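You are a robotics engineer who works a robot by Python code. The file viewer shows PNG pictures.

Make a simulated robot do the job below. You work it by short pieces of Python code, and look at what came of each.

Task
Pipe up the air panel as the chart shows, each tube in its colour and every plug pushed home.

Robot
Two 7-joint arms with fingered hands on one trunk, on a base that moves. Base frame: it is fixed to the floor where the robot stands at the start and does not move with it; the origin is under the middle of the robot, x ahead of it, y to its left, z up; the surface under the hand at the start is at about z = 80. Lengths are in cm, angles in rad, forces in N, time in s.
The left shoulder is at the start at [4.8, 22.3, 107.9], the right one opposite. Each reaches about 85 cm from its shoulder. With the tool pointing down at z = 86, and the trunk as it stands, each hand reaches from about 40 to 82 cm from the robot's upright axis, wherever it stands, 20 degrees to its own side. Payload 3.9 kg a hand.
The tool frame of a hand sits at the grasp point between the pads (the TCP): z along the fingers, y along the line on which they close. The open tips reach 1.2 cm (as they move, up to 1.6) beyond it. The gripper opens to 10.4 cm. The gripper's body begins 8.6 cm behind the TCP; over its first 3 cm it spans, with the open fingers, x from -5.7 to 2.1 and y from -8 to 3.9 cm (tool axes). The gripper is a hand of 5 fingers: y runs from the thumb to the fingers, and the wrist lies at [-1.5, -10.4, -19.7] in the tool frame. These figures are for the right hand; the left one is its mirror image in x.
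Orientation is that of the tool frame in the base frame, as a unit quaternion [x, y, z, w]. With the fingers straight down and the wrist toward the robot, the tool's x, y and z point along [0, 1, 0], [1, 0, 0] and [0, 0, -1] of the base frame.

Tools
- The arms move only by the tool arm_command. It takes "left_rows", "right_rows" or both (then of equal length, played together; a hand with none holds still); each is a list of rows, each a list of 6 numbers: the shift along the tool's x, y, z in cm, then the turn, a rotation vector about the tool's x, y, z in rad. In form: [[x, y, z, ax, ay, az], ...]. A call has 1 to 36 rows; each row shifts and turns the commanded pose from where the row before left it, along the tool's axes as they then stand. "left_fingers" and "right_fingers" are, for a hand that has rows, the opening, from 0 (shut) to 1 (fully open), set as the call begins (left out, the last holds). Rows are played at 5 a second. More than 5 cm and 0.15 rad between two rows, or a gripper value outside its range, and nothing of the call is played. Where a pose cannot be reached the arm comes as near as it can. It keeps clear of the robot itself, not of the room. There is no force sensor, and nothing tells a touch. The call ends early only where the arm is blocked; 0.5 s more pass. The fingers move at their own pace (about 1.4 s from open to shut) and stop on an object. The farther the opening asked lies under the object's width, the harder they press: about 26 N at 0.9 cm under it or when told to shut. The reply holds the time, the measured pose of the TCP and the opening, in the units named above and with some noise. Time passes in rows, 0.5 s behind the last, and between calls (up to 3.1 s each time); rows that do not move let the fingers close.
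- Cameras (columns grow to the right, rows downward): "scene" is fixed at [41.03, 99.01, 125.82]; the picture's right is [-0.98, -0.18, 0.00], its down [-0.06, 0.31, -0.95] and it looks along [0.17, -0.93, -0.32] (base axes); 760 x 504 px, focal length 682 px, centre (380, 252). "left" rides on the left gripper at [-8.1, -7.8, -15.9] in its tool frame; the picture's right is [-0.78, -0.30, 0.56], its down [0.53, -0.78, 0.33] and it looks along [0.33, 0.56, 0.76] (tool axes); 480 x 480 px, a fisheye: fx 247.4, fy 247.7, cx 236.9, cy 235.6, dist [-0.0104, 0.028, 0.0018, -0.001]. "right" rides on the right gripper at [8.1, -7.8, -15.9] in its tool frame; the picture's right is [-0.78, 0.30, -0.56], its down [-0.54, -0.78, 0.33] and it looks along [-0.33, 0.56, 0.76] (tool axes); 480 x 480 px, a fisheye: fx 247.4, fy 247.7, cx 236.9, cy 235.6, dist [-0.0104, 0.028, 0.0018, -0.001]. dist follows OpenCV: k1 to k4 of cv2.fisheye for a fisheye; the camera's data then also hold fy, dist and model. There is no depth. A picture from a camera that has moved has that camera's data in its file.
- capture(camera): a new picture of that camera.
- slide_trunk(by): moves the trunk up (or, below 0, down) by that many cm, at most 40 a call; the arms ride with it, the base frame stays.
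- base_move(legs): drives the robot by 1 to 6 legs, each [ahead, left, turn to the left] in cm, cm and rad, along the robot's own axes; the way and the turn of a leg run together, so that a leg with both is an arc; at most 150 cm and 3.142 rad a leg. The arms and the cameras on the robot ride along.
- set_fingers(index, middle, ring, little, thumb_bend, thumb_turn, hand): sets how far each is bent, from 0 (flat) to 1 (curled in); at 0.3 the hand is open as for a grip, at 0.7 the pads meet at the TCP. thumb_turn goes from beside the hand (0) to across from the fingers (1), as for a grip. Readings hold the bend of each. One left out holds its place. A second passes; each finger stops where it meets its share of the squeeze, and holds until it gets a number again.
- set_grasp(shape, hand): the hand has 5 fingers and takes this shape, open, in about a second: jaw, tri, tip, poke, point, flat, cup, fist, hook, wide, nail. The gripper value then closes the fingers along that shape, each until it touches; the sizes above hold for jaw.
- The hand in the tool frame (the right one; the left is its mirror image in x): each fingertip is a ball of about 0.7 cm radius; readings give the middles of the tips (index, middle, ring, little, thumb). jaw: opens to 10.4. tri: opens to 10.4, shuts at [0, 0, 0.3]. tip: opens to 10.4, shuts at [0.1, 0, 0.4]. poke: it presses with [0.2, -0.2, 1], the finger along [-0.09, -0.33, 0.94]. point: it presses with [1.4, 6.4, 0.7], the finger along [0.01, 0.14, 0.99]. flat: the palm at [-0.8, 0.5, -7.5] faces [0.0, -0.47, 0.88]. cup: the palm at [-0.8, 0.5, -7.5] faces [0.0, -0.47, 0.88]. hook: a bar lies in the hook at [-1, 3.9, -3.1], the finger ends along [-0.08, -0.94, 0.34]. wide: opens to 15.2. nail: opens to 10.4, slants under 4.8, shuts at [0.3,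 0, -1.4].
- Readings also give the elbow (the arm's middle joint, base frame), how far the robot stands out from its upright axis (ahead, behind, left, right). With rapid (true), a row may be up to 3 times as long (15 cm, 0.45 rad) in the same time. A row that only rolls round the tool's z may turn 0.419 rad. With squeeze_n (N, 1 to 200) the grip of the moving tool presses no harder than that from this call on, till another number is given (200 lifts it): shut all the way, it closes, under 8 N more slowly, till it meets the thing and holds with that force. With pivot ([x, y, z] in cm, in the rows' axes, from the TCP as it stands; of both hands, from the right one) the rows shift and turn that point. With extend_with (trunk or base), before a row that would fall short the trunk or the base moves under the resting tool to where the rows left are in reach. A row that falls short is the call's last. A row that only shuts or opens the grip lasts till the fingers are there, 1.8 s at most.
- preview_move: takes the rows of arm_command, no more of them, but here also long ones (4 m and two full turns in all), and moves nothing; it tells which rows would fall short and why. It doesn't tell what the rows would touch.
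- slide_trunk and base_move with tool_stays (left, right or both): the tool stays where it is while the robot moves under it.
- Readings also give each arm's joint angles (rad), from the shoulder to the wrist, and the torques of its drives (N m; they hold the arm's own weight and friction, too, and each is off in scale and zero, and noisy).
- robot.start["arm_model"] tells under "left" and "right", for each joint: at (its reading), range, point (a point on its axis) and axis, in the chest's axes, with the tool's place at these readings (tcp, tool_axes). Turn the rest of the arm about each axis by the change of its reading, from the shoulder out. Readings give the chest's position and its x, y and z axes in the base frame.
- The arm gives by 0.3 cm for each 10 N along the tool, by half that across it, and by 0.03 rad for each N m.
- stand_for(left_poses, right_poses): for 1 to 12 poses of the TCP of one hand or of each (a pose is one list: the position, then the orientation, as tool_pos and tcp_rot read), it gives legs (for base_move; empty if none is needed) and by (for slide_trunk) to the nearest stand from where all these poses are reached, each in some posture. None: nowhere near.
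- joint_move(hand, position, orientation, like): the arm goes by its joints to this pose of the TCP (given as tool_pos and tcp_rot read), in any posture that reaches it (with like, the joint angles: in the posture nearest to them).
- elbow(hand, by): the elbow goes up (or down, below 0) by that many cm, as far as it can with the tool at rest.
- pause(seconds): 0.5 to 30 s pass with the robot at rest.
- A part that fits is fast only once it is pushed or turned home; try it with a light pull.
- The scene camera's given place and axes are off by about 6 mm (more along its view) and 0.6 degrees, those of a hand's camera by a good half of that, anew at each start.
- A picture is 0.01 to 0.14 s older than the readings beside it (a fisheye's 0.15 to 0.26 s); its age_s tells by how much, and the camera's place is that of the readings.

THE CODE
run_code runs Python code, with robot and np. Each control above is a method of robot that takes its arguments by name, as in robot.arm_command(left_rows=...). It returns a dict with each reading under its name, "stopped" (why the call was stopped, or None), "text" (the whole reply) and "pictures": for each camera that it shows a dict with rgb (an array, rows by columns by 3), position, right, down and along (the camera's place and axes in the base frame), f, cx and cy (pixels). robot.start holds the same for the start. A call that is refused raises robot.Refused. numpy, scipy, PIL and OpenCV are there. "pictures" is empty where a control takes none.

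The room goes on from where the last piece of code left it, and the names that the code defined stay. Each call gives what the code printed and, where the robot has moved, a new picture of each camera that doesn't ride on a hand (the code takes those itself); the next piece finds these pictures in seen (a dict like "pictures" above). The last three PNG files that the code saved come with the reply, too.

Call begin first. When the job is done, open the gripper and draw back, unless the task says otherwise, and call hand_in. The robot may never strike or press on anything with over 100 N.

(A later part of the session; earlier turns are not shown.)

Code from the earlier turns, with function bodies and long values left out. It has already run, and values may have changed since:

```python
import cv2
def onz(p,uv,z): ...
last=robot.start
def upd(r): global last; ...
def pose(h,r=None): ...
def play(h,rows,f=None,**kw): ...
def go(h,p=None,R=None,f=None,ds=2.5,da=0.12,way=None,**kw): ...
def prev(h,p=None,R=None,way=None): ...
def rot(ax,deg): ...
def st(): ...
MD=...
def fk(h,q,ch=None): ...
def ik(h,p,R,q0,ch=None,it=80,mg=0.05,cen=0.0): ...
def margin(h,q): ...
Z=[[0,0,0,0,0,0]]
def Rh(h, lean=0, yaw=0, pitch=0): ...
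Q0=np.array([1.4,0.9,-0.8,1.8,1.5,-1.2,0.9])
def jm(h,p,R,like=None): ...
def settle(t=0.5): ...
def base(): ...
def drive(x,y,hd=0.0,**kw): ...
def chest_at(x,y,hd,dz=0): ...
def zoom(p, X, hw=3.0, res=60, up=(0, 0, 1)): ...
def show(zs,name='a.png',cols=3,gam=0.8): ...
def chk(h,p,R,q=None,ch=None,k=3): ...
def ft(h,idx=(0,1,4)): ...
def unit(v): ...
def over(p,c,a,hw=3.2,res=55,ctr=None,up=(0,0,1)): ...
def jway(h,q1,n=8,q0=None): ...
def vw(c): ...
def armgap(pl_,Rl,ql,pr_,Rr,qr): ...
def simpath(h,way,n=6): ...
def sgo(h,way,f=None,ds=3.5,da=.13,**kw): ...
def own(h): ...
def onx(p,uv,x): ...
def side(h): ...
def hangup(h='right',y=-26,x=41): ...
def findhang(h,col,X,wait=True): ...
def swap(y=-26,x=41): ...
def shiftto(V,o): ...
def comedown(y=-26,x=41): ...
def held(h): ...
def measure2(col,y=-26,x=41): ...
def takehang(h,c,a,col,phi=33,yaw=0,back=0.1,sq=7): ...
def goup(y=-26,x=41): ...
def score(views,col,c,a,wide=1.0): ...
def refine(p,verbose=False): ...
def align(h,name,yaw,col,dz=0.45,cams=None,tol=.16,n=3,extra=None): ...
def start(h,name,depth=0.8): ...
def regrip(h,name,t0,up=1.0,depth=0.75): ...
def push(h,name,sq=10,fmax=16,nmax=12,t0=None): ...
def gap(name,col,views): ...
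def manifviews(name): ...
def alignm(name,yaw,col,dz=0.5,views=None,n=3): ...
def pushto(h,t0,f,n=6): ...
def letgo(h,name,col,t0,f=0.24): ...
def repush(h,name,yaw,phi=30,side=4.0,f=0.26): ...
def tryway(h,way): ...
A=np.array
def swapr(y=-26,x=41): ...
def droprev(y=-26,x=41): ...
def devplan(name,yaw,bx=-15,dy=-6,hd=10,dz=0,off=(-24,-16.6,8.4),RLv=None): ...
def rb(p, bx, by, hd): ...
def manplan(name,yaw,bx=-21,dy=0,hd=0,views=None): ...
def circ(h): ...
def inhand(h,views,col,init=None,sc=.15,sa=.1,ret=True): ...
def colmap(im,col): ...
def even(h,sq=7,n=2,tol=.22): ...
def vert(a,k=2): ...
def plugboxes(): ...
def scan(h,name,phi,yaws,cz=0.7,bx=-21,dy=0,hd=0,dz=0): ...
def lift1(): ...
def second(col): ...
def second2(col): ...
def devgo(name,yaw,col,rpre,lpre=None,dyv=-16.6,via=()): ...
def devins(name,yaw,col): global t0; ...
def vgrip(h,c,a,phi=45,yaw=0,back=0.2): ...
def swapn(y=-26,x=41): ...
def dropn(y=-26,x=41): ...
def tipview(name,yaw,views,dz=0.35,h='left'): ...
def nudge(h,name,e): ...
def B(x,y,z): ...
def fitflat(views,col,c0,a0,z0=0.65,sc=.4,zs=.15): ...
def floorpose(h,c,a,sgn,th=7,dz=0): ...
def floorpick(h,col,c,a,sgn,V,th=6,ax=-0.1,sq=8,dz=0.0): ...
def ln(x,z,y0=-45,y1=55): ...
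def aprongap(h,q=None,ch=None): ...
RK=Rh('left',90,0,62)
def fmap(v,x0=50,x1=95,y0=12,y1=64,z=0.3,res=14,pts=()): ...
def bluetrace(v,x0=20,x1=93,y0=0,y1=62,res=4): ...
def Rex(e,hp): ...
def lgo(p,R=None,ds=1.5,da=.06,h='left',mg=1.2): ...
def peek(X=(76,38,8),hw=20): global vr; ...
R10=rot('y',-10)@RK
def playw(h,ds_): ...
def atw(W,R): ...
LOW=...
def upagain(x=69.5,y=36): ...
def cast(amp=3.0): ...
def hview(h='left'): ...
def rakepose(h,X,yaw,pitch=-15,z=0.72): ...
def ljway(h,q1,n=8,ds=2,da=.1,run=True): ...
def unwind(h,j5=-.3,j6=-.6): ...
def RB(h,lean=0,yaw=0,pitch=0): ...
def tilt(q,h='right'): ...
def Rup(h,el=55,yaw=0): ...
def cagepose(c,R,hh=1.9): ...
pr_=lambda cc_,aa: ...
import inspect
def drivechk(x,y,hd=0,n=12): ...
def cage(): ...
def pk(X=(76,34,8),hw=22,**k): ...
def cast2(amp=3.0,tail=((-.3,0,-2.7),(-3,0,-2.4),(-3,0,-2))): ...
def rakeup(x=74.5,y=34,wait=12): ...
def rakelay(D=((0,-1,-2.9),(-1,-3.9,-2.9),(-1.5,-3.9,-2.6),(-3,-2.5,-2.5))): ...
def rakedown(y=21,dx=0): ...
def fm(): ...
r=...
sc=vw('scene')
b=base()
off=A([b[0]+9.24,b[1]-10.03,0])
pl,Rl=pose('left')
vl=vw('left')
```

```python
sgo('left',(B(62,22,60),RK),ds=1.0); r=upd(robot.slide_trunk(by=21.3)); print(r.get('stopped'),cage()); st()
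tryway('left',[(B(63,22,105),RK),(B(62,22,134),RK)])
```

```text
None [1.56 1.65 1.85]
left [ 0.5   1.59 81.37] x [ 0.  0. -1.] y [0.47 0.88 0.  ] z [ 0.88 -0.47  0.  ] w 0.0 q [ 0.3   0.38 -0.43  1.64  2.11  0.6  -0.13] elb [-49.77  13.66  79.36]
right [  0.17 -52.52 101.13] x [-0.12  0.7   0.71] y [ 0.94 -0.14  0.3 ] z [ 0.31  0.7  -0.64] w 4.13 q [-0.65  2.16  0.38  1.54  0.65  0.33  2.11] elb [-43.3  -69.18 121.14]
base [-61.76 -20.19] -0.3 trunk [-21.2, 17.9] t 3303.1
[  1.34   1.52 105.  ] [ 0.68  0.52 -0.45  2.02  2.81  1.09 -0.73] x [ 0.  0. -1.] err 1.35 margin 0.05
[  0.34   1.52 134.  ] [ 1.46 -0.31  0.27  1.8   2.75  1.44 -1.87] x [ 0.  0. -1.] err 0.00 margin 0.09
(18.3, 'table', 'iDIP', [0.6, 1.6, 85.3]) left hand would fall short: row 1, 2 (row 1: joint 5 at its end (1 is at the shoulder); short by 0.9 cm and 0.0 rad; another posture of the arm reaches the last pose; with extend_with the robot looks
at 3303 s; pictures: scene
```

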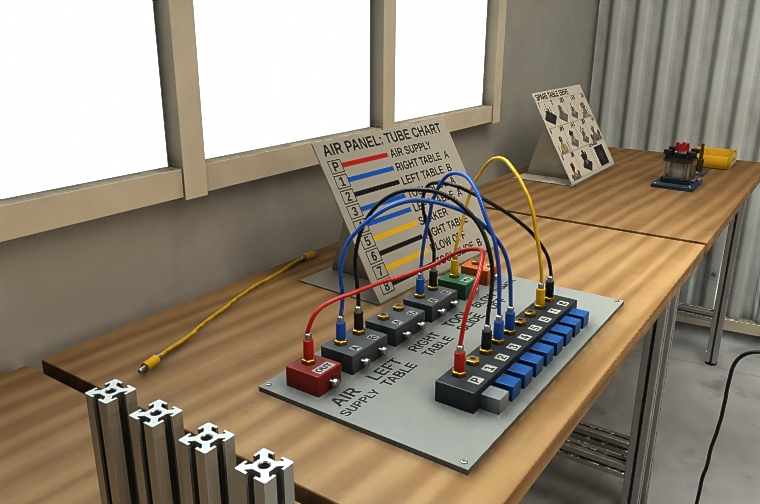

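```python
q0=A(last['left_joint angles']); print(MD['left']['rg'].T)
for name,R in (('RK',RK),('L60',Rh('left',60,0,45)),('L80',Rh('left',80,0,20)),('L45',Rh('left',45,0,60)),('L70_80',Rh('left',70,0,80))):
    for qs in (q0,Q0):
        q1,n=ik('left',B(62,22,134),R,qs,cen=.5)
        w=jway('left',q1,10); print(name,q1,round(n,3),round(margin('left',q1),2),'z-tool up max %.2f'%max(x[1][2,2] for x in w),'Xmax %.1f'%max(x[0][0] for x in w),prev('left',way=w)[:40])
```

```text
[[-1.15 -0.4  -2.57  0.03 -2.86 -2.01 -3.  ]
 [ 2.97  2.57  2.57  2.51  2.86  2.01  3.  ]]
RK [ 1.44 -0.22  0.18  1.8   2.81  1.47 -1.79] 0.0 0.05 z-tool up max 0.11 Xmax 7.4 every row is in reach
left fingertips at
RK [ 1.44  0.21 -0.21  1.8  -0.01 -1.55  1.82] 0.0 0.45 z-tool up max 0.28 Xmax 3.1 left hand would fall short: row 8, 9, 10
L60 [ 1.87  0.81 -0.9   1.66  0.83 -1.15  1.7 ] 0.0 0.85 z-tool up max 0.25 Xmax 3.0 every row is in reach
left fingertips at
L60 [ 1.72  0.71 -0.65  1.66  0.74 -1.27  1.58] 0.0 0.74 z-tool up max 0.24 Xmax 3.0 every row is in reach
left fingertips at
L80 [-0.68  2.2   1.25  1.4   2.16 -0.48  1.23] 0.0 0.36 z-tool up max -0.02 Xmax 0.4 every row is in reach
left fingertips at
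L80 [ 1.66  0.73 -0.54  1.41  1.34 -1.08  1.39] 0.0 0.92 z-tool up max 0.27 Xmax 5.2 every row is in reach
left fingertips at
L45 [ 1.53 -0.35  0.36  1.77  2.81  1.37 -2.76] 0.012 0.05 z-tool up max 0.02 Xmax 8.1 every row is in reach
left fingertips at
L45 [ 1.63  0.6  -0.61  1.77  0.33 -1.36  1.44] 0.0 0.65 z-tool up max 0.21 Xmax 2.4 left hand would fall short: row 8, 9, 10
L70_80 [ 1.37 -0.06 -0.15  1.79  2.56  1.39 -1.72] 0.0 0.3 z-tool up max 0.08 Xmax 7.2 every row is in reach
left fingertips at
L70_80 [ 1.39  0.08 -0.27  1.79 -0.49 -1.47  1.55] 0.0 0.48 z-tool up max 0.23 Xmax 5.2 every row is in reach
left fingertips at
at 3305 s; pictures: scene
```

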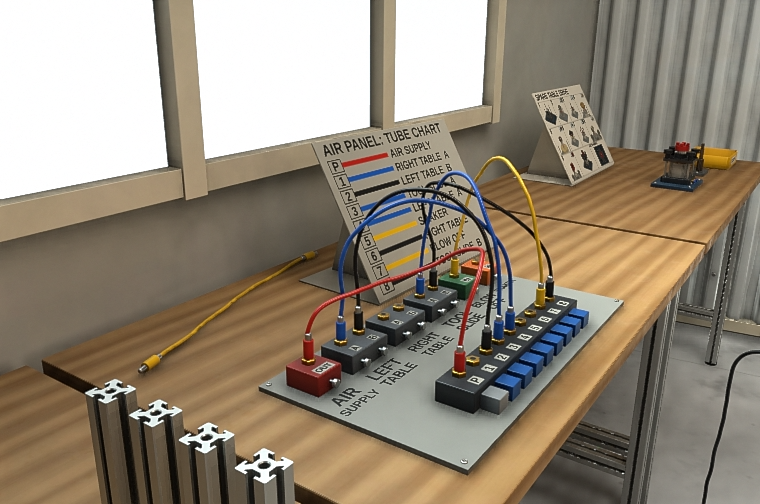

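```python
R60=Rh('left',60,0,45); q1,n=ik('left',B(62,22,134),R60,Q0,cen=.5)
sgo('left',jway('left',q1,10),ds=1.5,da=.07); print(cage())
r=jm('right',B(55,-35,105),Rh('right',45,10,20)); print(r.get('stopped')); st()
pl,Rl=pose('left'); vl=vw('left'); show([zoom(vl,pl,6,40),dict(rgb=vl['rgb'])])
```

```text
off by 10.90 cm 0.353 rad
Traceback (most recent call last):
  File "code279", line 2, in <module>
    sgo('left',jway('left',q1,10),ds=1.5,da=.07); print(cage())
    ~~~^^^^^^^^^^^^^^^^^^^^^^^^^^^^^^^^^^^^^^^^^
  File "code62", line 26, in sgo
    if r.get('stopped') or np.linalg.norm(pose(h)[0]-way[-1][0])>1.2: raise RuntimeError('move fell short')
                                                                      ^^^^^^^^^^^^^^^^^^^^^^^^^^^^^^^^^^^^^
RuntimeError: move fell short
at 3315 s; pictures: scene
```

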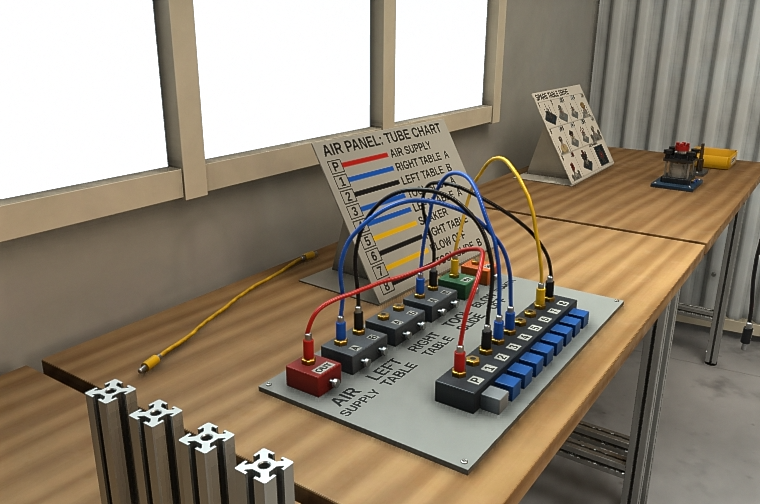

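```python
st(); print(cage(),last.get('stopped')); print(last['text'][:400])
```

```text
left [  1.6   -5.9  126.12] x [ 0.19  0.51 -0.84] y [0.86 0.32 0.39] z [ 0.47 -0.8  -0.38] w 0.0 q [ 2.77  0.66 -2.56  1.66  2.85  0.11  0.5 ] elb [-43.32  21.22 131.95]
right [  0.2  -52.42 101.3 ] x [-0.12  0.7   0.71] y [ 0.94 -0.14  0.3 ] z [ 0.31  0.7  -0.64] w 4.13 q [-0.65  2.16  0.38  1.54  0.65  0.33  2.11] elb [-43.67 -69.28 121.39]
base [-61.75 -20.19] -0.3 trunk [-21.2, 17.9] t 3314.5
[1.69 1.73 1.85] None
t: 3314.5
left_tool_pos: [-1.05, -6.02, 126.12]
left_tcp_rot: [0.679, 0.476, -0.279, 0.484]
left_width: 0.0
left_shape: tri
left_bend: [0.7, 0.7, 0.96, 0.97, 0.7, 1.0]
left_fingertips: [[-0.93, 0.37, 0.48], [0.91, 0.51, 0.38], [2.47, -0.62, -5.59], [3.55, -0.87, -6.23], [0.05, -0.99, 0.29]]
left_joint angles: [2.77, 0.656, -2.564, 1.662, 2.845, 0.113, 0.503]
left_joint torques: [15.11, -5.68, 5.87
at 3315 s; pictures: none, as the robot has not moved
```

```python
q=A(last['left_joint angles']); q2=q.copy(); q2[5]=-0.45; q2[4]=2.7; q2[2]=-2.45; q2[0]=2.7
w=jway('left',q2,4); print(w[-1][0],w[-1][1][:,0],w[-1][1][:,2]); print(simpath('left',w)[-1][2],prev('left',way=w)[:80])
w1=jway('left',q1,10)
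for p,R in w1[1::2]: print(p,R[:,0],R[:,2])
```

```text
[ -6.06 -10.46 116.  ] [ 0.11  0.7  -0.7 ] [-0.01 -0.71 -0.71]
[ 2.72  0.63 -2.49  1.66  2.78 -0.44  0.44] every row is in reach
left fingertips at the last pose, as now bent (base frame)
[ -4.39 -16.92 123.92] [ 0.33  0.52 -0.79] [ 0.14 -0.85 -0.51]
[ -8.08 -21.1  123.54] [ 0.41  0.57 -0.71] [ 0.03 -0.79 -0.61]
[ -7.34 -19.73 125.92] [ 0.4   0.63 -0.66] [ 0.14 -0.76 -0.64]
[ -3.39 -12.53 130.44] [ 0.25  0.66 -0.71] [ 0.4  -0.74 -0.54]
[  0.38   1.72 134.07] [ 0.    0.5  -0.87] [ 0.71 -0.61 -0.35]
at 3318 s; pictures: scene
```

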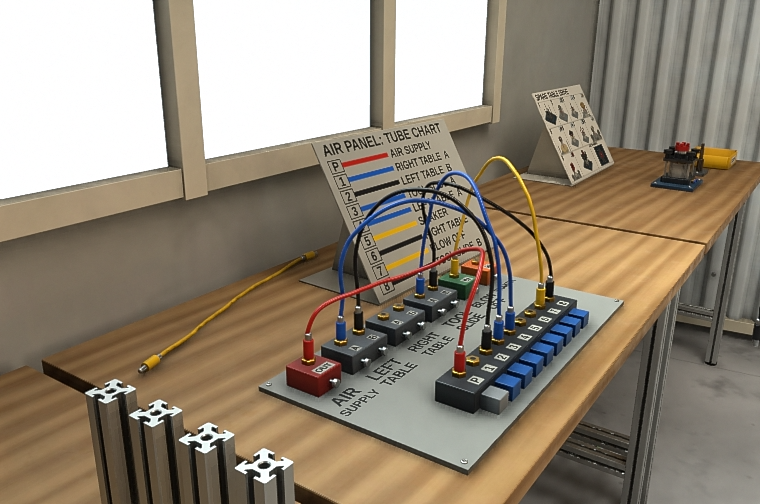

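```python
sgo('left',w1[:4],ds=1.2,da=.06); print(A(last['left_joint angles']),cage())
r=upd(robot.elbow(hand='left',by=-10)); print(A(last['left_joint angles']),cage())
sgo('left',jway('left',q1,8),ds=1.2,da=.06); print(A(last['left_joint angles']),cage())
r=jm('right',B(55,-35,105),Rh('right',45,10,20)); print(r.get('stopped')); st()
pl,Rl=pose('left'); vl=vw('left'); show([zoom(vl,pl,6,40),dict(rgb=vl['rgb'])])
```

```text
[ 2.52  0.64 -2.05  1.67  2.36 -0.31  0.68] [1.69 1.73 1.85]
[ 2.03  0.69 -1.37  1.67  1.67 -0.68  1.05] [1.69 1.73 1.85]
off by 0.40 cm 0.003 rad
[ 2.23  0.92 -1.43  1.66  0.96 -0.93  1.89] [1.69 1.73 1.85]
None
left [  0.04   1.53 134.92] x [ 0.01  0.5  -0.87] y [0.71 0.61 0.36] z [ 0.71 -0.61 -0.35] w 0.0 q [ 2.22  0.92 -1.43  1.66  0.96 -0.94  1.89] elb [-38.97  27.09 121.07]
right [ -6.93 -55.52 104.93] x [-0.12  0.7   0.71] y [ 0.97 -0.08  0.24] z [ 0.22  0.71 -0.67] w 4.13 q [ 0.88  1.25 -0.4   1.64  1.84 -0.89  0.39] elb [-49.37 -73.31 103.36]
base [-61.76 -20.19] -0.3 trunk [-21.8, 17.3] t 3338.0
at 3338 s; pictures: scene, a.png
```

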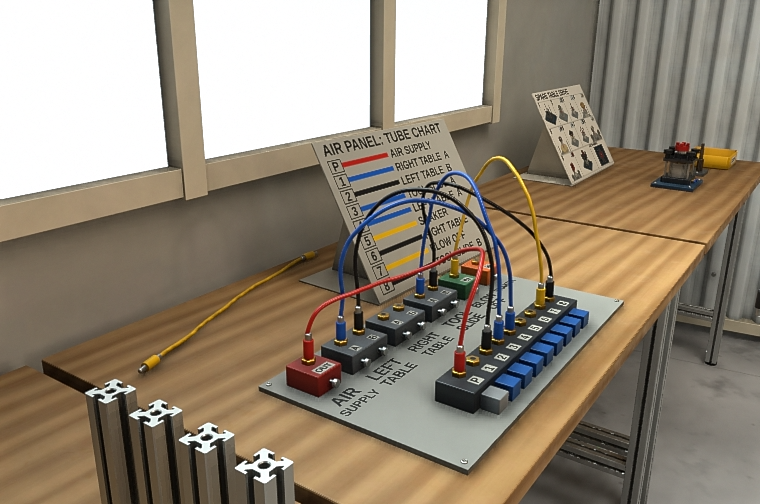

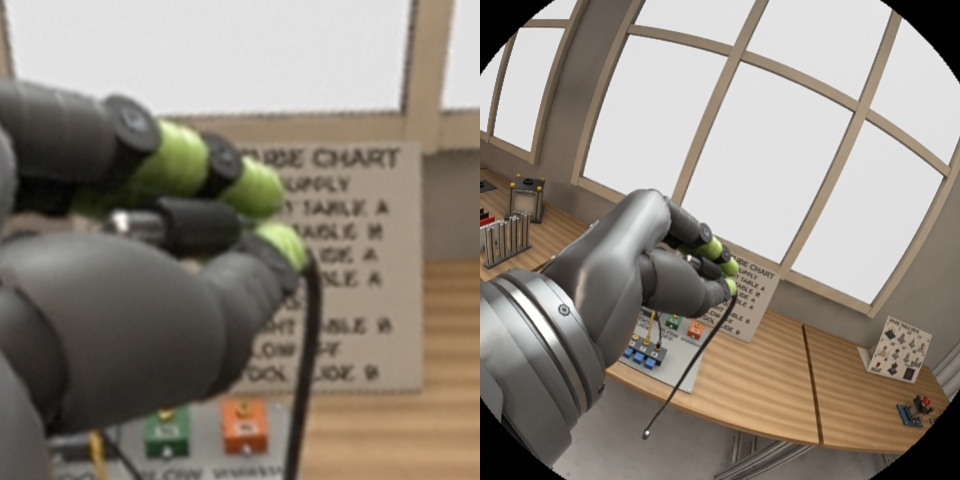

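```python
drive(-45,-52,0); settle(3); drive(-16,-52,0); settle(2); print(cage())
PW=[(A([62,-37,132.]),R60),(A([55,-36,125.]),R60),(A([46,-33,117.]),R60),(A([38,-30,107.]),Rh('left',60,0,35)),(A([34,-26,96.]),Rh('left',55,0,25)),(A([33,-21,86.]),Rh('left',55,0,15))]
tryway('left',PW); st()
```

```text
[1.69 1.73 1.85]
[ 62. -37. 132.] [ 2.08  0.41 -1.49  0.9   0.96 -0.63  1.74] x [-0.    0.5  -0.87] err 0.01 margin 0.81
[ 55. -36. 125.] [ 1.99  0.7  -1.49  1.48  0.64 -0.78  2.12] x [ 0.    0.5  -0.87] err 0.00 margin 0.89
[ 46. -33. 117.] [ 1.86  1.   -1.48  1.97  0.42 -0.9   2.33] x [ 0.    0.5  -0.87] err 0.00 margin 0.55
[ 38. -30. 107.] [ 1.69  1.32 -1.54  2.21  0.33 -0.65  2.37] x [ 0.    0.5  -0.87] err 0.00 margin 0.30
[ 34. -26.  96.] [ 1.52  1.49 -1.66  2.16  0.16 -0.28  2.34] x [ 0.    0.57 -0.82] err 0.00 margin 0.35
[ 33. -21.  86.] [ 0.74  1.46 -1.06  1.87 -0.14  0.13  2.5 ] x [ 0.    0.57 -0.82] err 0.00 margin 0.51
(4.0, 'table', 'lPIP', [33.0, -21.0, 86.0]) every row is in reach
left fingertips at the last pose, as now bent (base frame): [[21.2, -33.9, 86.5], [21.7, -33.0, 85.1], [21.7, -27.0, 86.9], [21.8, -25.8, 86.3], [20.1, -33.0, 85.6]]
left [ 45.14 -29.76 135.05] x [ 0.01  0.5  -0.87] y [0.7  0.62 0.36] z [ 0.72 -0.61 -0.35] w 0.0 q [ 2.22  0.92 -1.43  1.66  0.96 -0.94  1.89] elb [  5.78  -4.68 120.97]
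right [ 38.97 -86.78 104.93] x [-0.13  0.69  0.71] y [ 0.97 -0.07  0.24] z [ 0.22  0.72 -0.66] w 4.13 q [ 0.88  1.25 -0.4   1.64  1.84 -0.89  0.39] elb [  -3.18 -104.8   103.  ]
base [-16.35 -51.66] 0.4 trunk [-21.7, 17.5] t 3350.2
at 3350 s; pictures: scene
```

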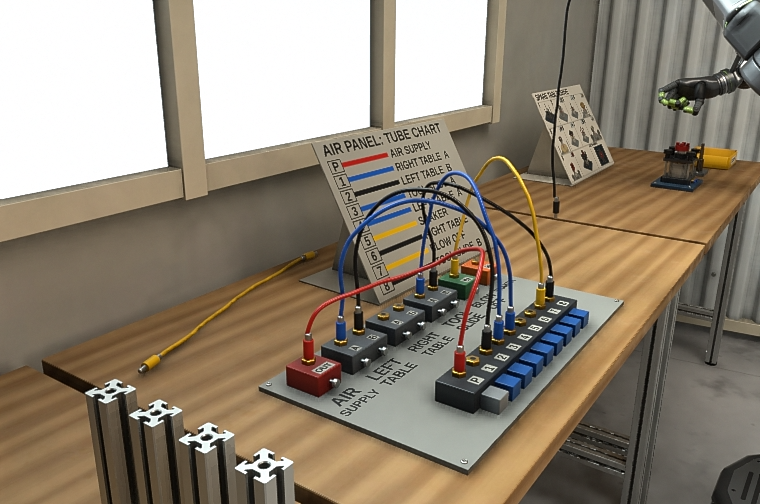

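```python
sgo('left',(A([63,-37,133.]),R60),ds=1); settle(8)
sgo('left',PW[1:4],ds=2.6,da=.08); settle(1); print(cage())
vl=vw('left'); sc=vw('scene')
show([dict(rgb=vl['rgb']),zoom(sc,(50,-35,88),30,8)])
```

```text
[1.61 1.67 1.85]
at 3369 s; pictures: scene, a.png
```

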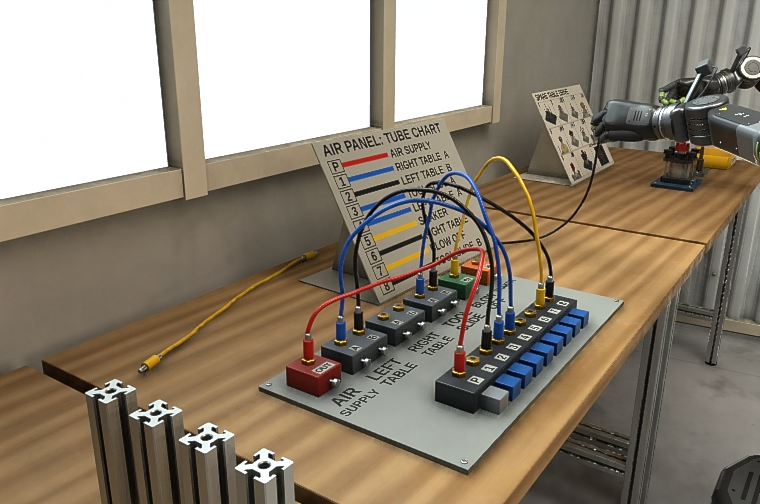

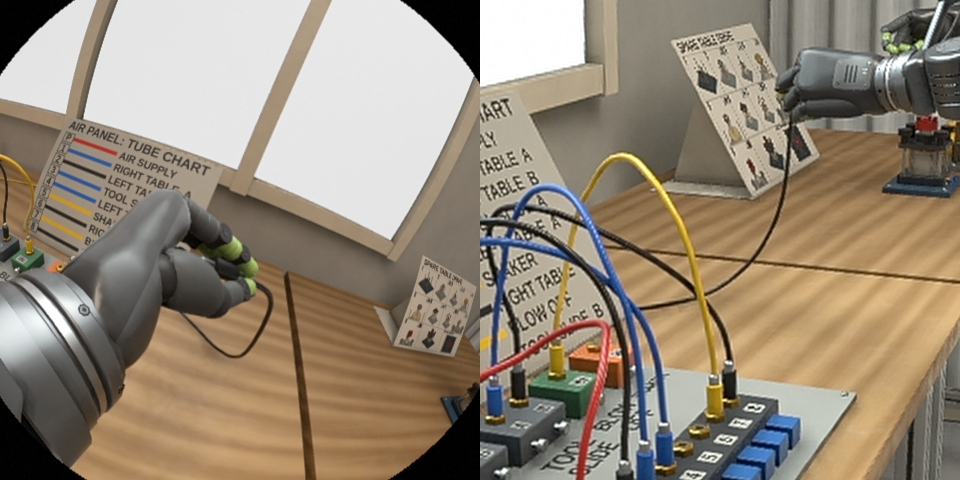

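```python
sgo('right',(A([42,-62,108.]),Rh('right',35,20,15)))
sgo('left',[(A([35,-27,97.]),Rh('left',50,0,20)),(A([33,-23,87.]),Rh('left',45,0,10))],ds=1.2,da=.06); settle(1); print(cage(),A(last['left_joint angles']))
vr=vw('right'); show([dict(rgb=vr['rgb']),dict(rgb=cv2.resize(fmap(vr,x0=18,x1=88,y0=-65,y1=5,z=80.4,res=10)['rgb'],(480,480)))],gam=1)
```

```text
[1.65 1.85 1.85] [ 1.68  1.45 -1.93  1.95  1.74 -0.17  0.61]
at 3378 s; pictures: scene, a.png
```

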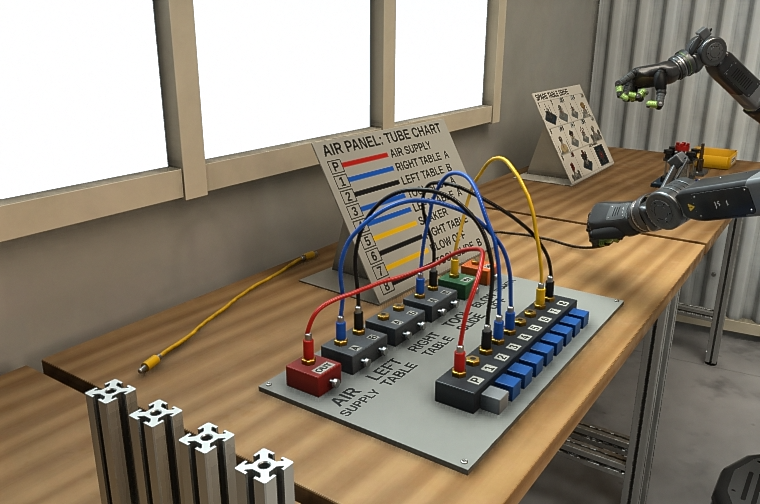

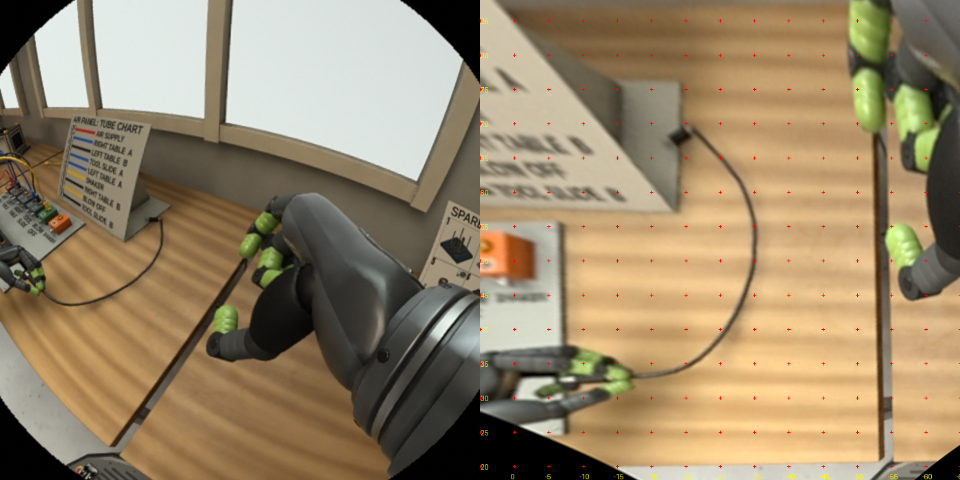

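```python
sgo('left',(A([36,-23,84.3]),Rh('left',40,0,10)),ds=.8,da=.05); play('left',Z,0.5); settle(1.5)
sgo('left',(A([34,-22,100.]),Rh('left',45,0,10)),ds=1.5); settle(2)
vr=vw('right'); show([dict(rgb=vr['rgb']),dict(rgb=cv2.resize(fmap(vr,x0=18,x1=88,y0=-65,y1=5,z=80.4,res=10)['rgb'],(480,480)))],gam=1)
```

```text
at 3387 s; pictures: scene, a.png
```

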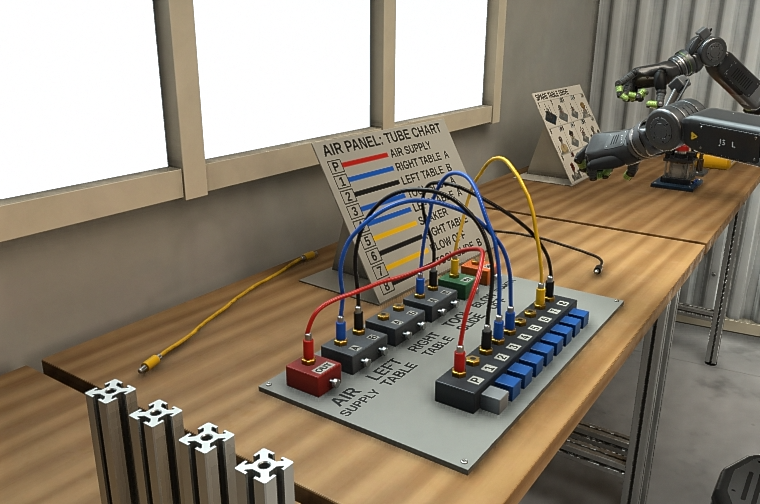

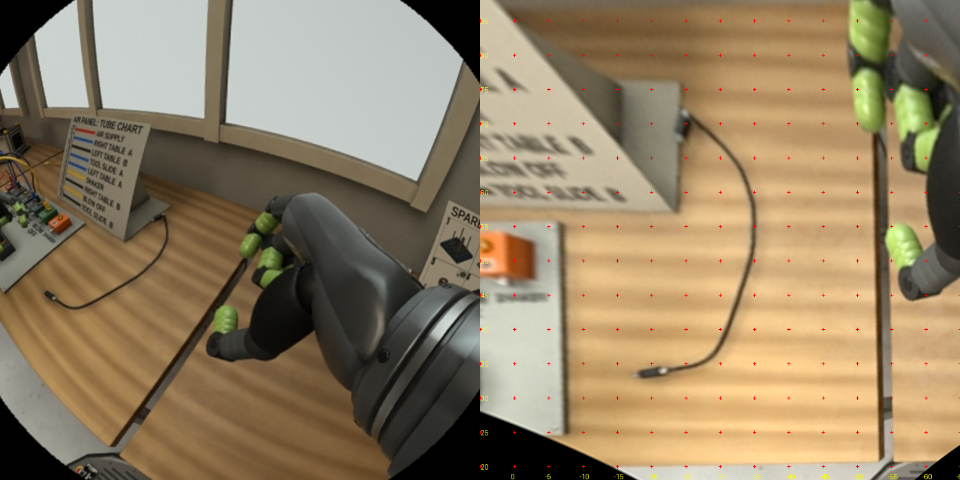

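```python
sgo('right',(B(55,-32,105),Rh('right',45,10,20)))
drive(-58,-52,0); r=jm('left',B(55,30,95),Rh('left',45,-10,20)); drive(-58,40,-20)
upd(robot.set_grasp(shape='nail',hand='left')); play('left',Z,0.22)
r=upd(robot.slide_trunk(by=-21.7)); print(r.get('stopped')); st()
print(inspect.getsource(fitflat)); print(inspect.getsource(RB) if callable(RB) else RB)
cb,ab=A([21,46.6,.65]),unit([-.35,-.93,0])
for sgn in (1,-1):
    p,R=floorpose('left',cb,ab,sgn,6); print(sgn,p,R[:,0],R[:,1])
```

```text
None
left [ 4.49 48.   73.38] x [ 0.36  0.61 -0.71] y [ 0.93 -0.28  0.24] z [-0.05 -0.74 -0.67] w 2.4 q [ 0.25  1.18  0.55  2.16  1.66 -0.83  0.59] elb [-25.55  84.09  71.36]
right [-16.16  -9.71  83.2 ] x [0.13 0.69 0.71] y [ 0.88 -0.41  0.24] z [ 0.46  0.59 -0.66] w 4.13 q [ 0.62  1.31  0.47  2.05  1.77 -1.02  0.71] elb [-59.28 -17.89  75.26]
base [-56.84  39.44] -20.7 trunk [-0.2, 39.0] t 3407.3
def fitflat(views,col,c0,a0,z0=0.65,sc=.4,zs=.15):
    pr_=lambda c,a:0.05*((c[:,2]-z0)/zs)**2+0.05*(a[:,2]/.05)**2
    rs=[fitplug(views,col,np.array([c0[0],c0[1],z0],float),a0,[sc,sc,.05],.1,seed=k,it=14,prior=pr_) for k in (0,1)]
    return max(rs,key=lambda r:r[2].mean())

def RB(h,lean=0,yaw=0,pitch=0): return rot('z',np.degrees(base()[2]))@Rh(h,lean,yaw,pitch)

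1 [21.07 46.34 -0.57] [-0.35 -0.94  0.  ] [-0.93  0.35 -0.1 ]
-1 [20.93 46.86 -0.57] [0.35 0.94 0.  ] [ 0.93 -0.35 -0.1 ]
at 3407 s; pictures: scene
```

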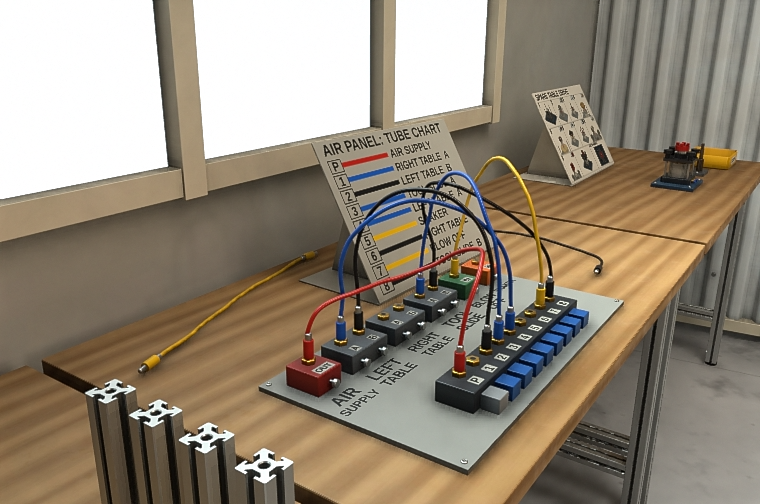

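```python
p,Rf=floorpose('left',cb,ab,-1,6); b=base()
hd=-20.6; bx,by=(p-rot('z',hd)@A([30.3,27.3,0]))[:2]; print('stand',bx,by)
ch=chest_at(bx,by,hd)
qf,n=ik('left',p,Rf,A([.6,.3,-1.2,.4,.3,.3,.4]),ch); print(qf,n,chk('left',p,Rf,qf,ch,k=6),aprongap('left',qf,ch))
qp,n=ik('left',p+[0,0,10],Rf,qf,ch,cen=.3); print(qp,n,chk('left',p+[0,0,10],Rf,qp,ch,k=6),aprongap('left',qp,ch),fk('left',qp,ch)[2][3])
for P,R in (((42,2,22),Rh('right',20,70,-5)),((44,4,24),Rh('right',15,75,-10)),((40,0,20),Rh('right',25,60,0))):
    Pw=rot('z',hd)@A(P,float)+[bx,by,0]; Rw=rot('z',hd)@R; q,n=ik('right',Pw,Rw,A([.5,.5,-.5,1.2,0,0,1.]),ch,cen=.3)
    cam=Pw+Rw@[8.1,-7.8,-15.9]; d=Rw.T@unit(cb-cam)
    print(q,round(n,3),margin('right',q).round(2),'cam',cam,'dist %.0f'%np.linalg.norm(cb-cam),'r,d,a',np.round([d@[-.78,.3,-.56],d@[-.54,-.78,.33],d@[-.33,.56,.76]],2),armgap(p,Rf,qf,Pw,Rw,q) if False else '')
```

```text
stand -17.03517923448727 31.966768031126236
[ 0.63  0.13 -0.96  0.08  0.78  0.42  0.19] 0.016535628993497926 [(-0.7, 'floor', 'iDIP'), (2.8, 'legL', 'palm2'), (3.1, 'sideL', 'flange'), (6.7, 'table', 'upper'), (14.8, 'plate', 'upper'), (18.3, 'sol', 'upper')] 7.7
[ 0.61  0.18 -1.04  0.08  0.75  0.51  0.32] 0.30248887659831253 [(2.8, 'legL', 'palm2'), (2.8, 'sideL', 'palm2'), (6.8, 'table', 'upper'), (9.3, 'floor', 'iDIP'), (14.8, 'plate', 'upper'), (18.6, 'sol', 'upper')] 7.7 [ 9.73 50.1  50.63]
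[ 1.61  0.12 -2.44  1.18 -0.02  0.17  1.67] 0.0 0.13 cam [17.34 15.49 40.29] dist 51 r,d,a [-0.32 -0.22  0.92] 
[ 1.13  0.22 -1.36  1.18  1.16 -0.85 -0.47] 0.0 0.62 cam [19.91 18.22 42.53] dist 51 r,d,a [-0.32 -0.27  0.91] 
[ 1.39  0.32 -2.17  1.19  0.06  0.14  1.44] 0.0 0.39 cam [13.99 13.42 37.83] dist 50 r,d,a [-0.37 -0.17  0.92]
at 3407 s; pictures: none, as the robot has not moved
```

```python
upd(robot.slide_trunk(by=-1)); b=base(); Rb=rot('z',np.degrees(b[2])); Rrel=rot('z',-hd)@Rf
Pl=B(33,23,13); ql,n=ik('left',Pl,Rb@Rrel,A([.6,.3,-1.0,.9,.3,.2,.4]),cen=.2); print(ql,n)
Pr=B(46,-6,24); Rr_=RB('right',20,55,5); qr,n=ik('right',Pr,Rr_,A([.8,.3,-1.0,1.2,0.8,-.6,0.]),cen=.3); print(qr,n,armgap(Pl,Rb@Rrel,ql,Pr,Rr_,qr))
cam=A([46,-6,24.])+Rh('right',20,55,5)@[8.1,-7.8,-15.9]; d=Rh('right',20,55,5).T@unit(A([30.3,27.3,.6])-cam); print(np.round([d@[-.78,.3,-.56],d@[-.54,-.78,.33],d@[-.33,.56,.76]],2))
sgo('left',(B(52,30,45),RB('left',25,0,10))); print(A(last['left_joint angles']))
r=jm('left',Pl,Rb@Rrel,like=ql); print(r.get('stopped'))
r=jm('right',Pr,Rr_,like=qr); print(r.get('stopped')); st(); print(drivechk(bx-3,by,hd))
```

```text
[ 0.05  0.22 -0.2   1.45 -0.15 -0.41  0.43] 4.478148159735134e-08
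[ 0.75  0.48 -0.84  1.37  1.31 -0.68 -0.69] 2.0620132645570562e-08 (25.1, 'cam', 'iDIP')
[-0.56 -0.16  0.82]
[ 0.17  0.79  0.1   2.05  0.9  -0.72  0.4 ]
None
None
left [-17.79  49.32  13.17] x [0.35 0.94 0.  ] y [ 0.93 -0.35 -0.1 ] z [-0.09  0.04 -0.99] w 2.4 q [ 0.04  0.21 -0.18  1.46 -0.13 -0.41  0.39] elb [-45.2   65.55  53.36]
right [-15.84  17.56  23.91] x [-0.53  0.78  0.34] y [0.84 0.54 0.08] z [-0.12  0.33 -0.94] w 4.13 q [ 0.74  0.47 -0.83  1.38  1.28 -0.7  -0.66] elb [-48.44  -2.06  53.72]
base [-56.83  39.44] -20.7 trunk [0.0, 39.1] t 3416.3
((11.0, (7.3, 'legL', 'wrist'), 'left', np.float64(1.0)), (11.0, (7.3, 'legL', 'wrist'), 'left', np.float64(1.0)))
at 3416 s; pictures: scene
```

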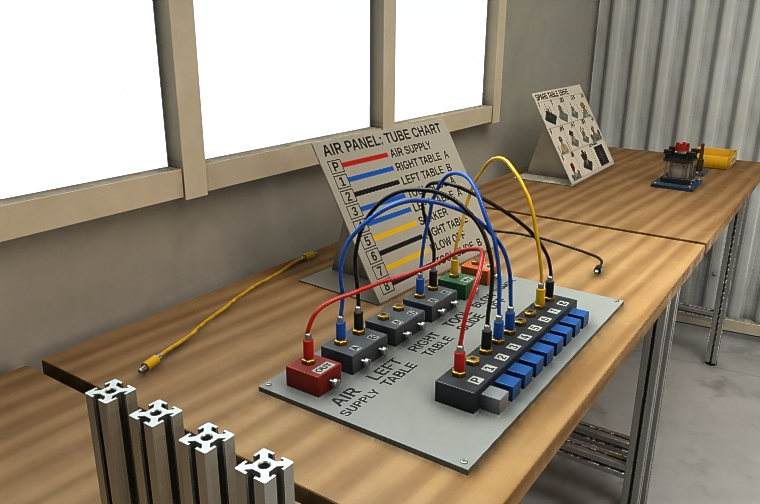

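```python
drive(bx-5,by-1,np.degrees(base()[2])); settle(1); st()
V=[vw('left'),vw('right')]
for v in V: v['occ']=[]
show([zoom(v,cb,10,24,up=(1,0,0)) for v in V]+[dict(rgb=V[0]['rgb'])],gam=.8)
```

```text
left [16.34 41.15 12.98] x [0.35 0.94 0.  ] y [ 0.93 -0.35 -0.1 ] z [-0.1   0.04 -0.99] w 2.4 q [ 0.04  0.21 -0.18  1.46 -0.13 -0.41  0.39] elb [-11.09  57.23  53.22]
right [18.39  9.34 23.99] x [-0.53  0.78  0.34] y [0.84 0.54 0.08] z [-0.12  0.33 -0.94] w 4.13 q [ 0.74  0.47 -0.83  1.38  1.28 -0.7  -0.66] elb [-14.33 -10.51  53.43]
base [-23.14  30.95] -20.3 trunk [0.0, 39.1] t 3419.9
at 3420 s; pictures: scene, a.png
```

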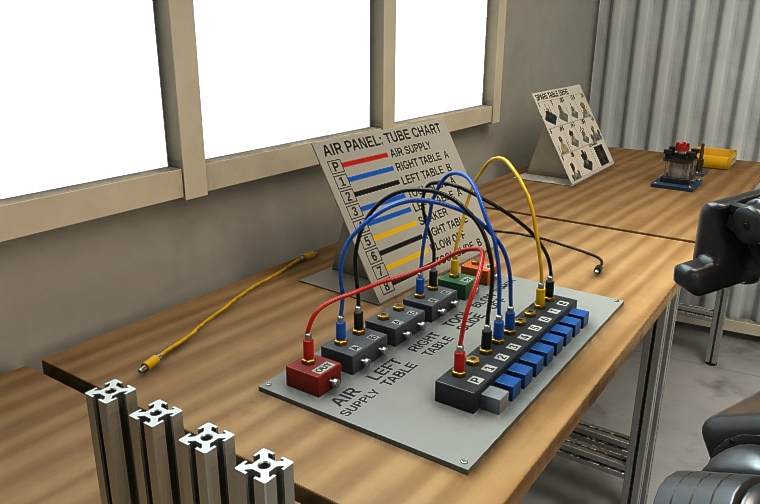

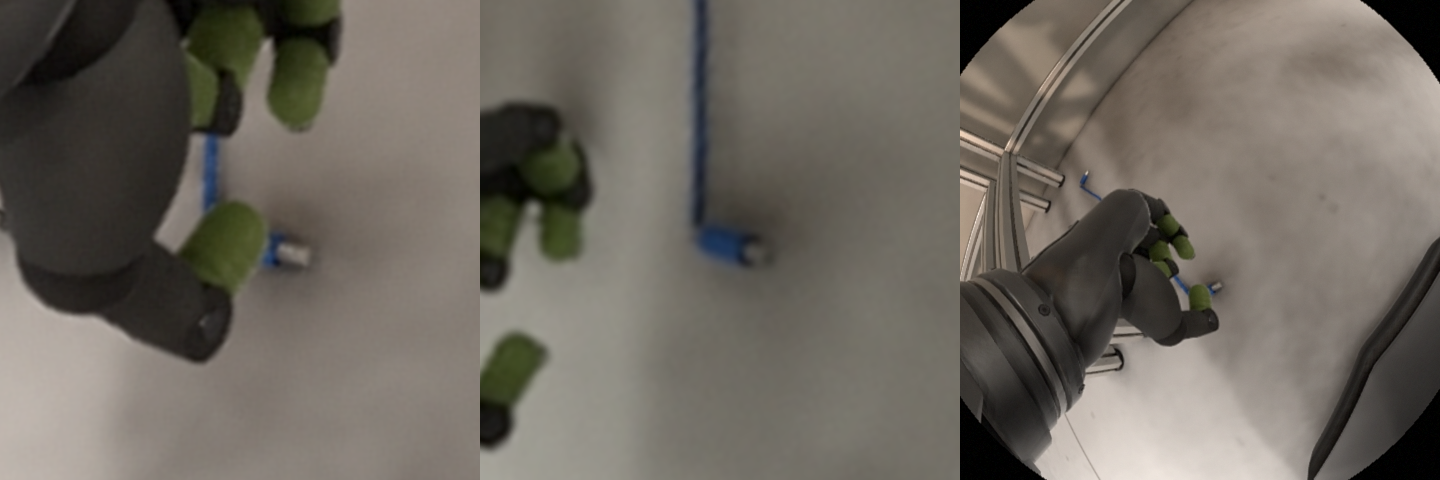

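```python
print(lgo([19,49,9],Rf,ds=1.0,mg=1.2) if False else '')
print(lgo([16.5,44.5,7],Rf,ds=1.0)); settle(.7); v=vw('left'); v['occ']=[]; V=[V[1],v]
c1,a1,sc=fitflat(V,'blue',cb,ab); print(c1,a1,sc)
show([over(v_,c1,a1,up=(1,0,0)) for v_ in V]); print(A(last['left_joint angles']))
```

```text
(13.6, None)
[20.67 46.05  0.63] [-0.34 -0.94  0.  ] [0.43 0.49]
[ 0.16  0.23 -0.19  1.11 -0.1  -0.18  0.39]
at 3423 s; pictures: scene, a.png
```

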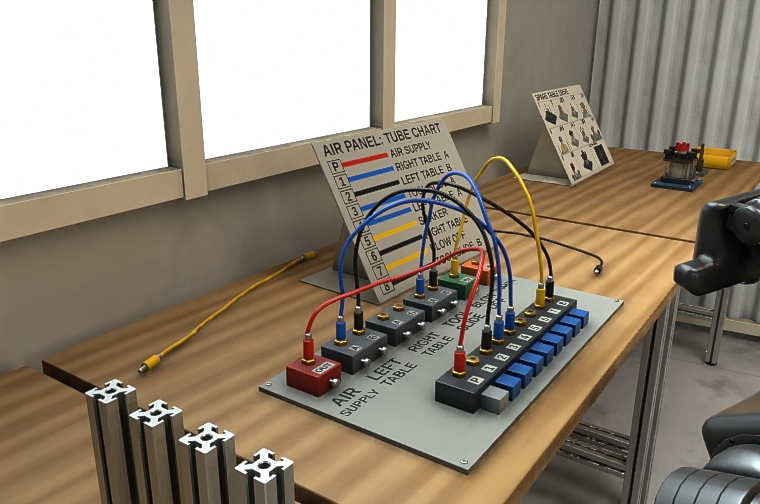

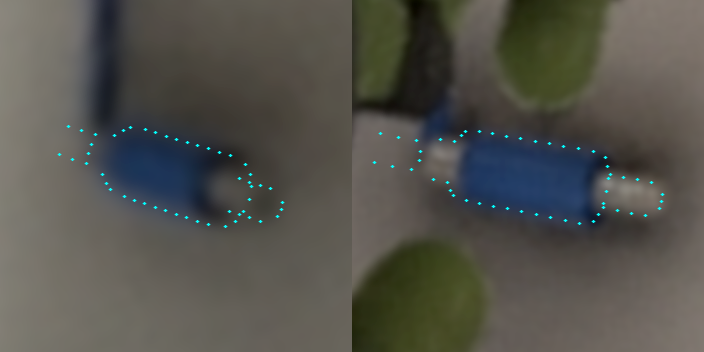

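```python
p,Rf=floorpose('left',c1-.1*a1,a1,-1,6); hd=np.degrees(base()[2])
bx,by=(p-rot('z',hd)@A([30.0,27.0,0]))[:2]; print(bx,by)
r=drive(bx,by,hd,tool_stays='left'); print(r.get('stopped')); st(); print(rot('z',-np.degrees(base()[2]))@(p-np.r_[base()[:2],0]))
way=[(p+[0,0,4],Rf),(p,Rf)]; print(prev('left',way=way)[:260]); path=simpath('left',way); print(path[-1][2],chk('left',*path[-1],k=4),aprongap('left',path[-1][2]),aprongap('right'))
```

```text
-16.878282909447304 31.50132502492252
None
left [16.54 44.65  7.01] x [0.35 0.94 0.  ] y [ 0.93 -0.35 -0.1 ] z [-0.09  0.04 -0.99] w 2.4 q [ 0.03  0.12 -0.09  1.16 -0.2  -0.11  0.35] elb [-6.16 55.37 52.97]
right [24.62  9.96 24.06] x [-0.53  0.78  0.34] y [0.84 0.54 0.08] z [-0.12  0.33 -0.94] w 4.13 q [ 0.74  0.47 -0.83  1.38  1.28 -0.7  -0.66] elb [-7.76 -9.96 53.87]
base [-16.27  31.48] -20.4 trunk [0.0, 39.1] t 3424.9
[29.39 26.83 -0.57]
every row is in reach
left fingertips at the last pose, as now bent (base frame): [[39.5, 31.7, 0.6], [39.0, 33.8, 4.1], [39.9, 35.1, 5.0], [40.7, 35.9, 5.7], [36.8, 34.4, 1.1]]
[ 0.49  0.1  -0.04  0.3  -0.18  0.3   0.28] [(-0.7, 'floor', 'iDIP'), (3.3, 'legL', 'palm2'), (3.7, 'sideL', 'flange'), (7.8, 'table', 'upper')] 7.1 22.7
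at 3425 s; pictures: scene
```

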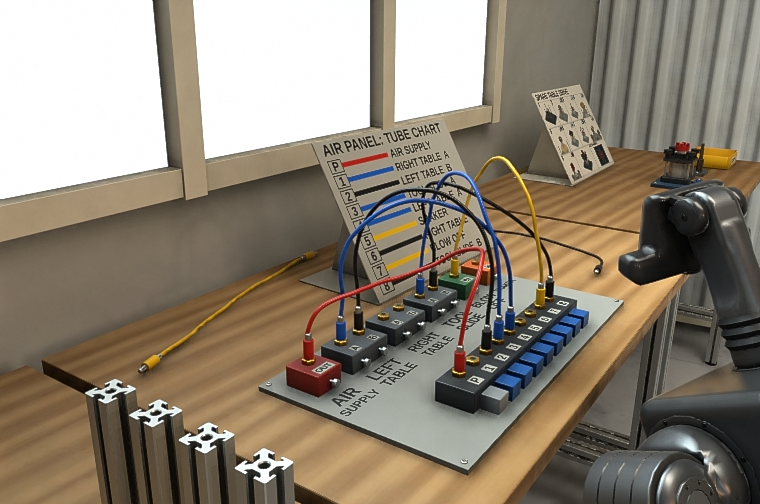

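```python
go('left',p+[-1.5,-.5,5],Rf,ds=1); settle(.7); v=vw('left'); v['occ']=[]
zs=floorpick('left','blue',c1,a1,-1,[v]); show(zs)
```

```text
[20.79 46.18  0.65] [-0.33 -0.94 -0.  ] [0.51 0.38]
None [0.16 0.02 0.06] [[22.58 45.67  0.77]
 [19.09 47.02  1.18]] [ 0.5   0.1  -0.04  0.28 -0.17  0.33  0.28]
held 0.85 [-0.34  0.97 -1.47  0.9  -0.25 -5.9  -0.19 -1.3  -1.6 ]
at 3438 s; pictures: scene, a.png
```

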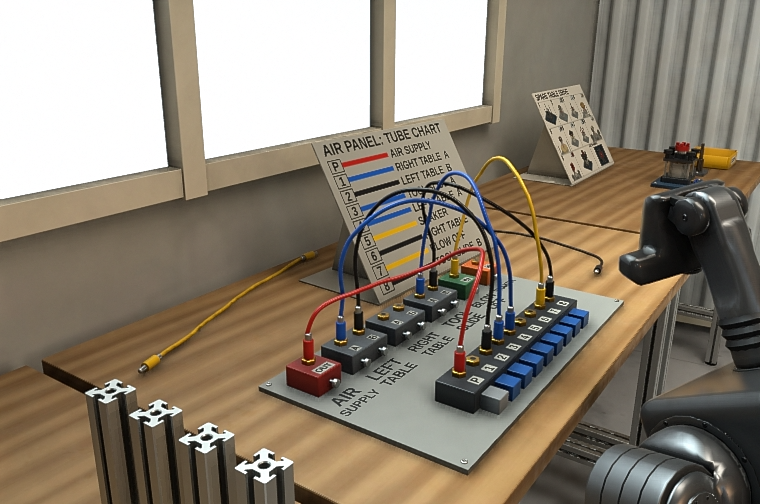

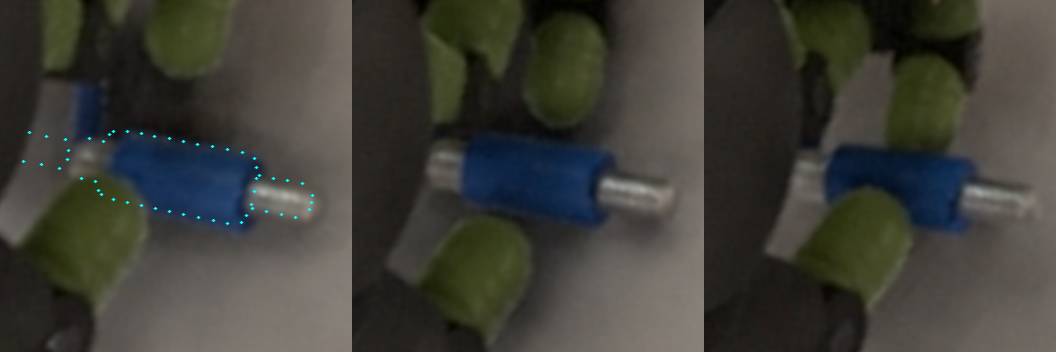

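```python
pl,Rl=pose('left'); print(lgo(pl+[0,-4,6],Rl,ds=.6,mg=1.2),held('left'))
for x in (-30,-48,-72):
    drive(x,28,np.degrees(base()[2])); print(held('left'),ft('left'))
st(); vl=vw('left'); show([dict(rgb=vl['rgb']),zoom(vl,pose('left')[0]-1.4*pose('left')[1][:,2],4,60,up=(1,0,0))])
```

```text
(7.5, None) 2.29
2.29 [-0.34  0.97 -1.47  0.9  -0.25 -5.9  -0.41 -1.32 -1.51]
2.39 [-0.34  0.97 -1.47  0.9  -0.25 -5.9  -0.45 -1.42 -1.42]
2.32 [-0.34  0.97 -1.47  0.9  -0.25 -5.9  -0.25 -1.35 -1.49]
left [-34.23  39.26   8.32] x [ 0.34  0.94 -0.01] y [ 0.94 -0.33 -0.1 ] z [-0.1   0.03 -0.99] w 0.89 q [ 0.09  0.13 -0.12  1.22 -0.17 -0.23  0.36] elb [-58.95  52.11  52.18]
right [-30.51   6.74  24.07] x [-0.52  0.78  0.34] y [0.84 0.53 0.08] z [-0.12  0.33 -0.94] w 4.13 q [ 0.74  0.47 -0.83  1.38  1.28 -0.7  -0.66] elb [-63.38 -12.98  53.45]
base [-71.81  28.14] -20.8 trunk [0.0, 39.1] t 3446.0
at 3446 s; pictures: scene, a.png
```

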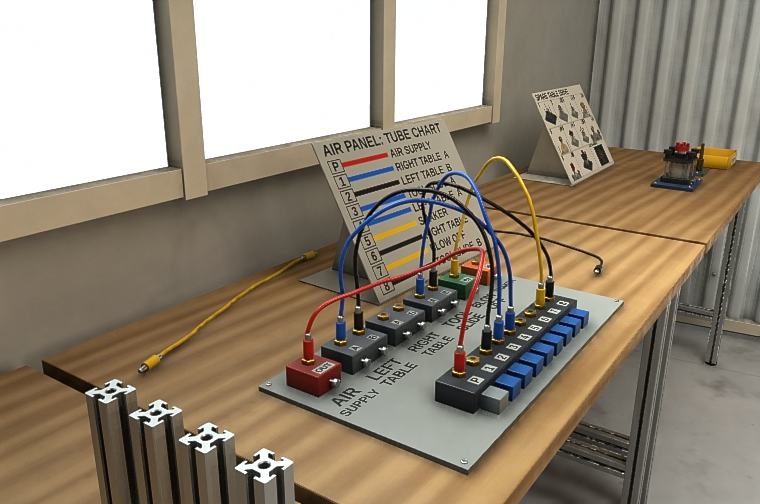

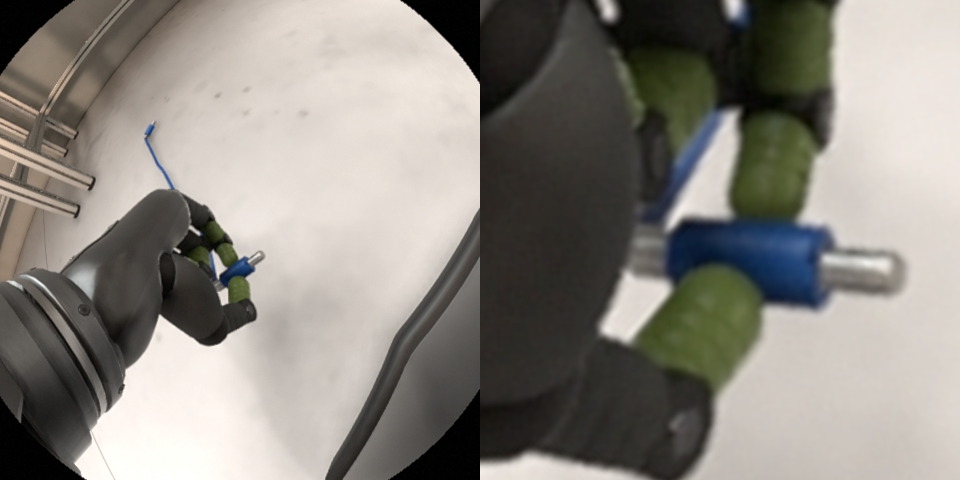

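```python
r=jm('right',B(58,-34,55),RB('right',45,10,20)); print(r.get('stopped'))
LWY=[(B(46,25,24),RB('left',15,0,5)),(B(55,25,42),RB('left',45,0,10)),(B(58,25,62),RB('left',72,0,12))]
tryway('left',LWY)
for w in LWY: sgo('left',w,ds=1.2,da=.06); print(held('left'),A(last['left_joint angles']))
```

```text
None
[-19.94  35.21  24.  ] [ 0.2   0.54 -0.3   1.65  0.33 -0.4   0.48] x [ 0.34  0.9  -0.26] err 0.00 margin 0.86
[-11.52  32.02  42.  ] [ 0.51  1.07 -0.57  1.81  1.28 -0.14  0.52] x [ 0.25  0.66 -0.71] err 0.00 margin 0.70
[-8.72 30.95 62.  ] [ 0.41  1.16 -0.14  1.98  2.18 -0.28  0.2 ] x [ 0.11  0.29 -0.95] err 0.00 margin 0.53
(10.6, 'floor', 'iDIP', [-31.9, 38.6, 10.9]) every row is in reach
left fingertips at the last pose, as now bent (base frame): [[6.6, 32.2, 62.9], [8.3, 36.7, 63.1], [8.9, 37.8, 61.6], [9.3, 38.5, 60.6], [4.8, 33.6, 62.7]]
2.24 [ 0.19  0.54 -0.29  1.66  0.35 -0.4   0.46]
2.24 [ 0.48  1.07 -0.54  1.82  1.33 -0.14  0.47]
2.46 [ 0.39  1.14 -0.1   1.99  2.11 -0.32  0.26]
at 3462 s; pictures: scene
```

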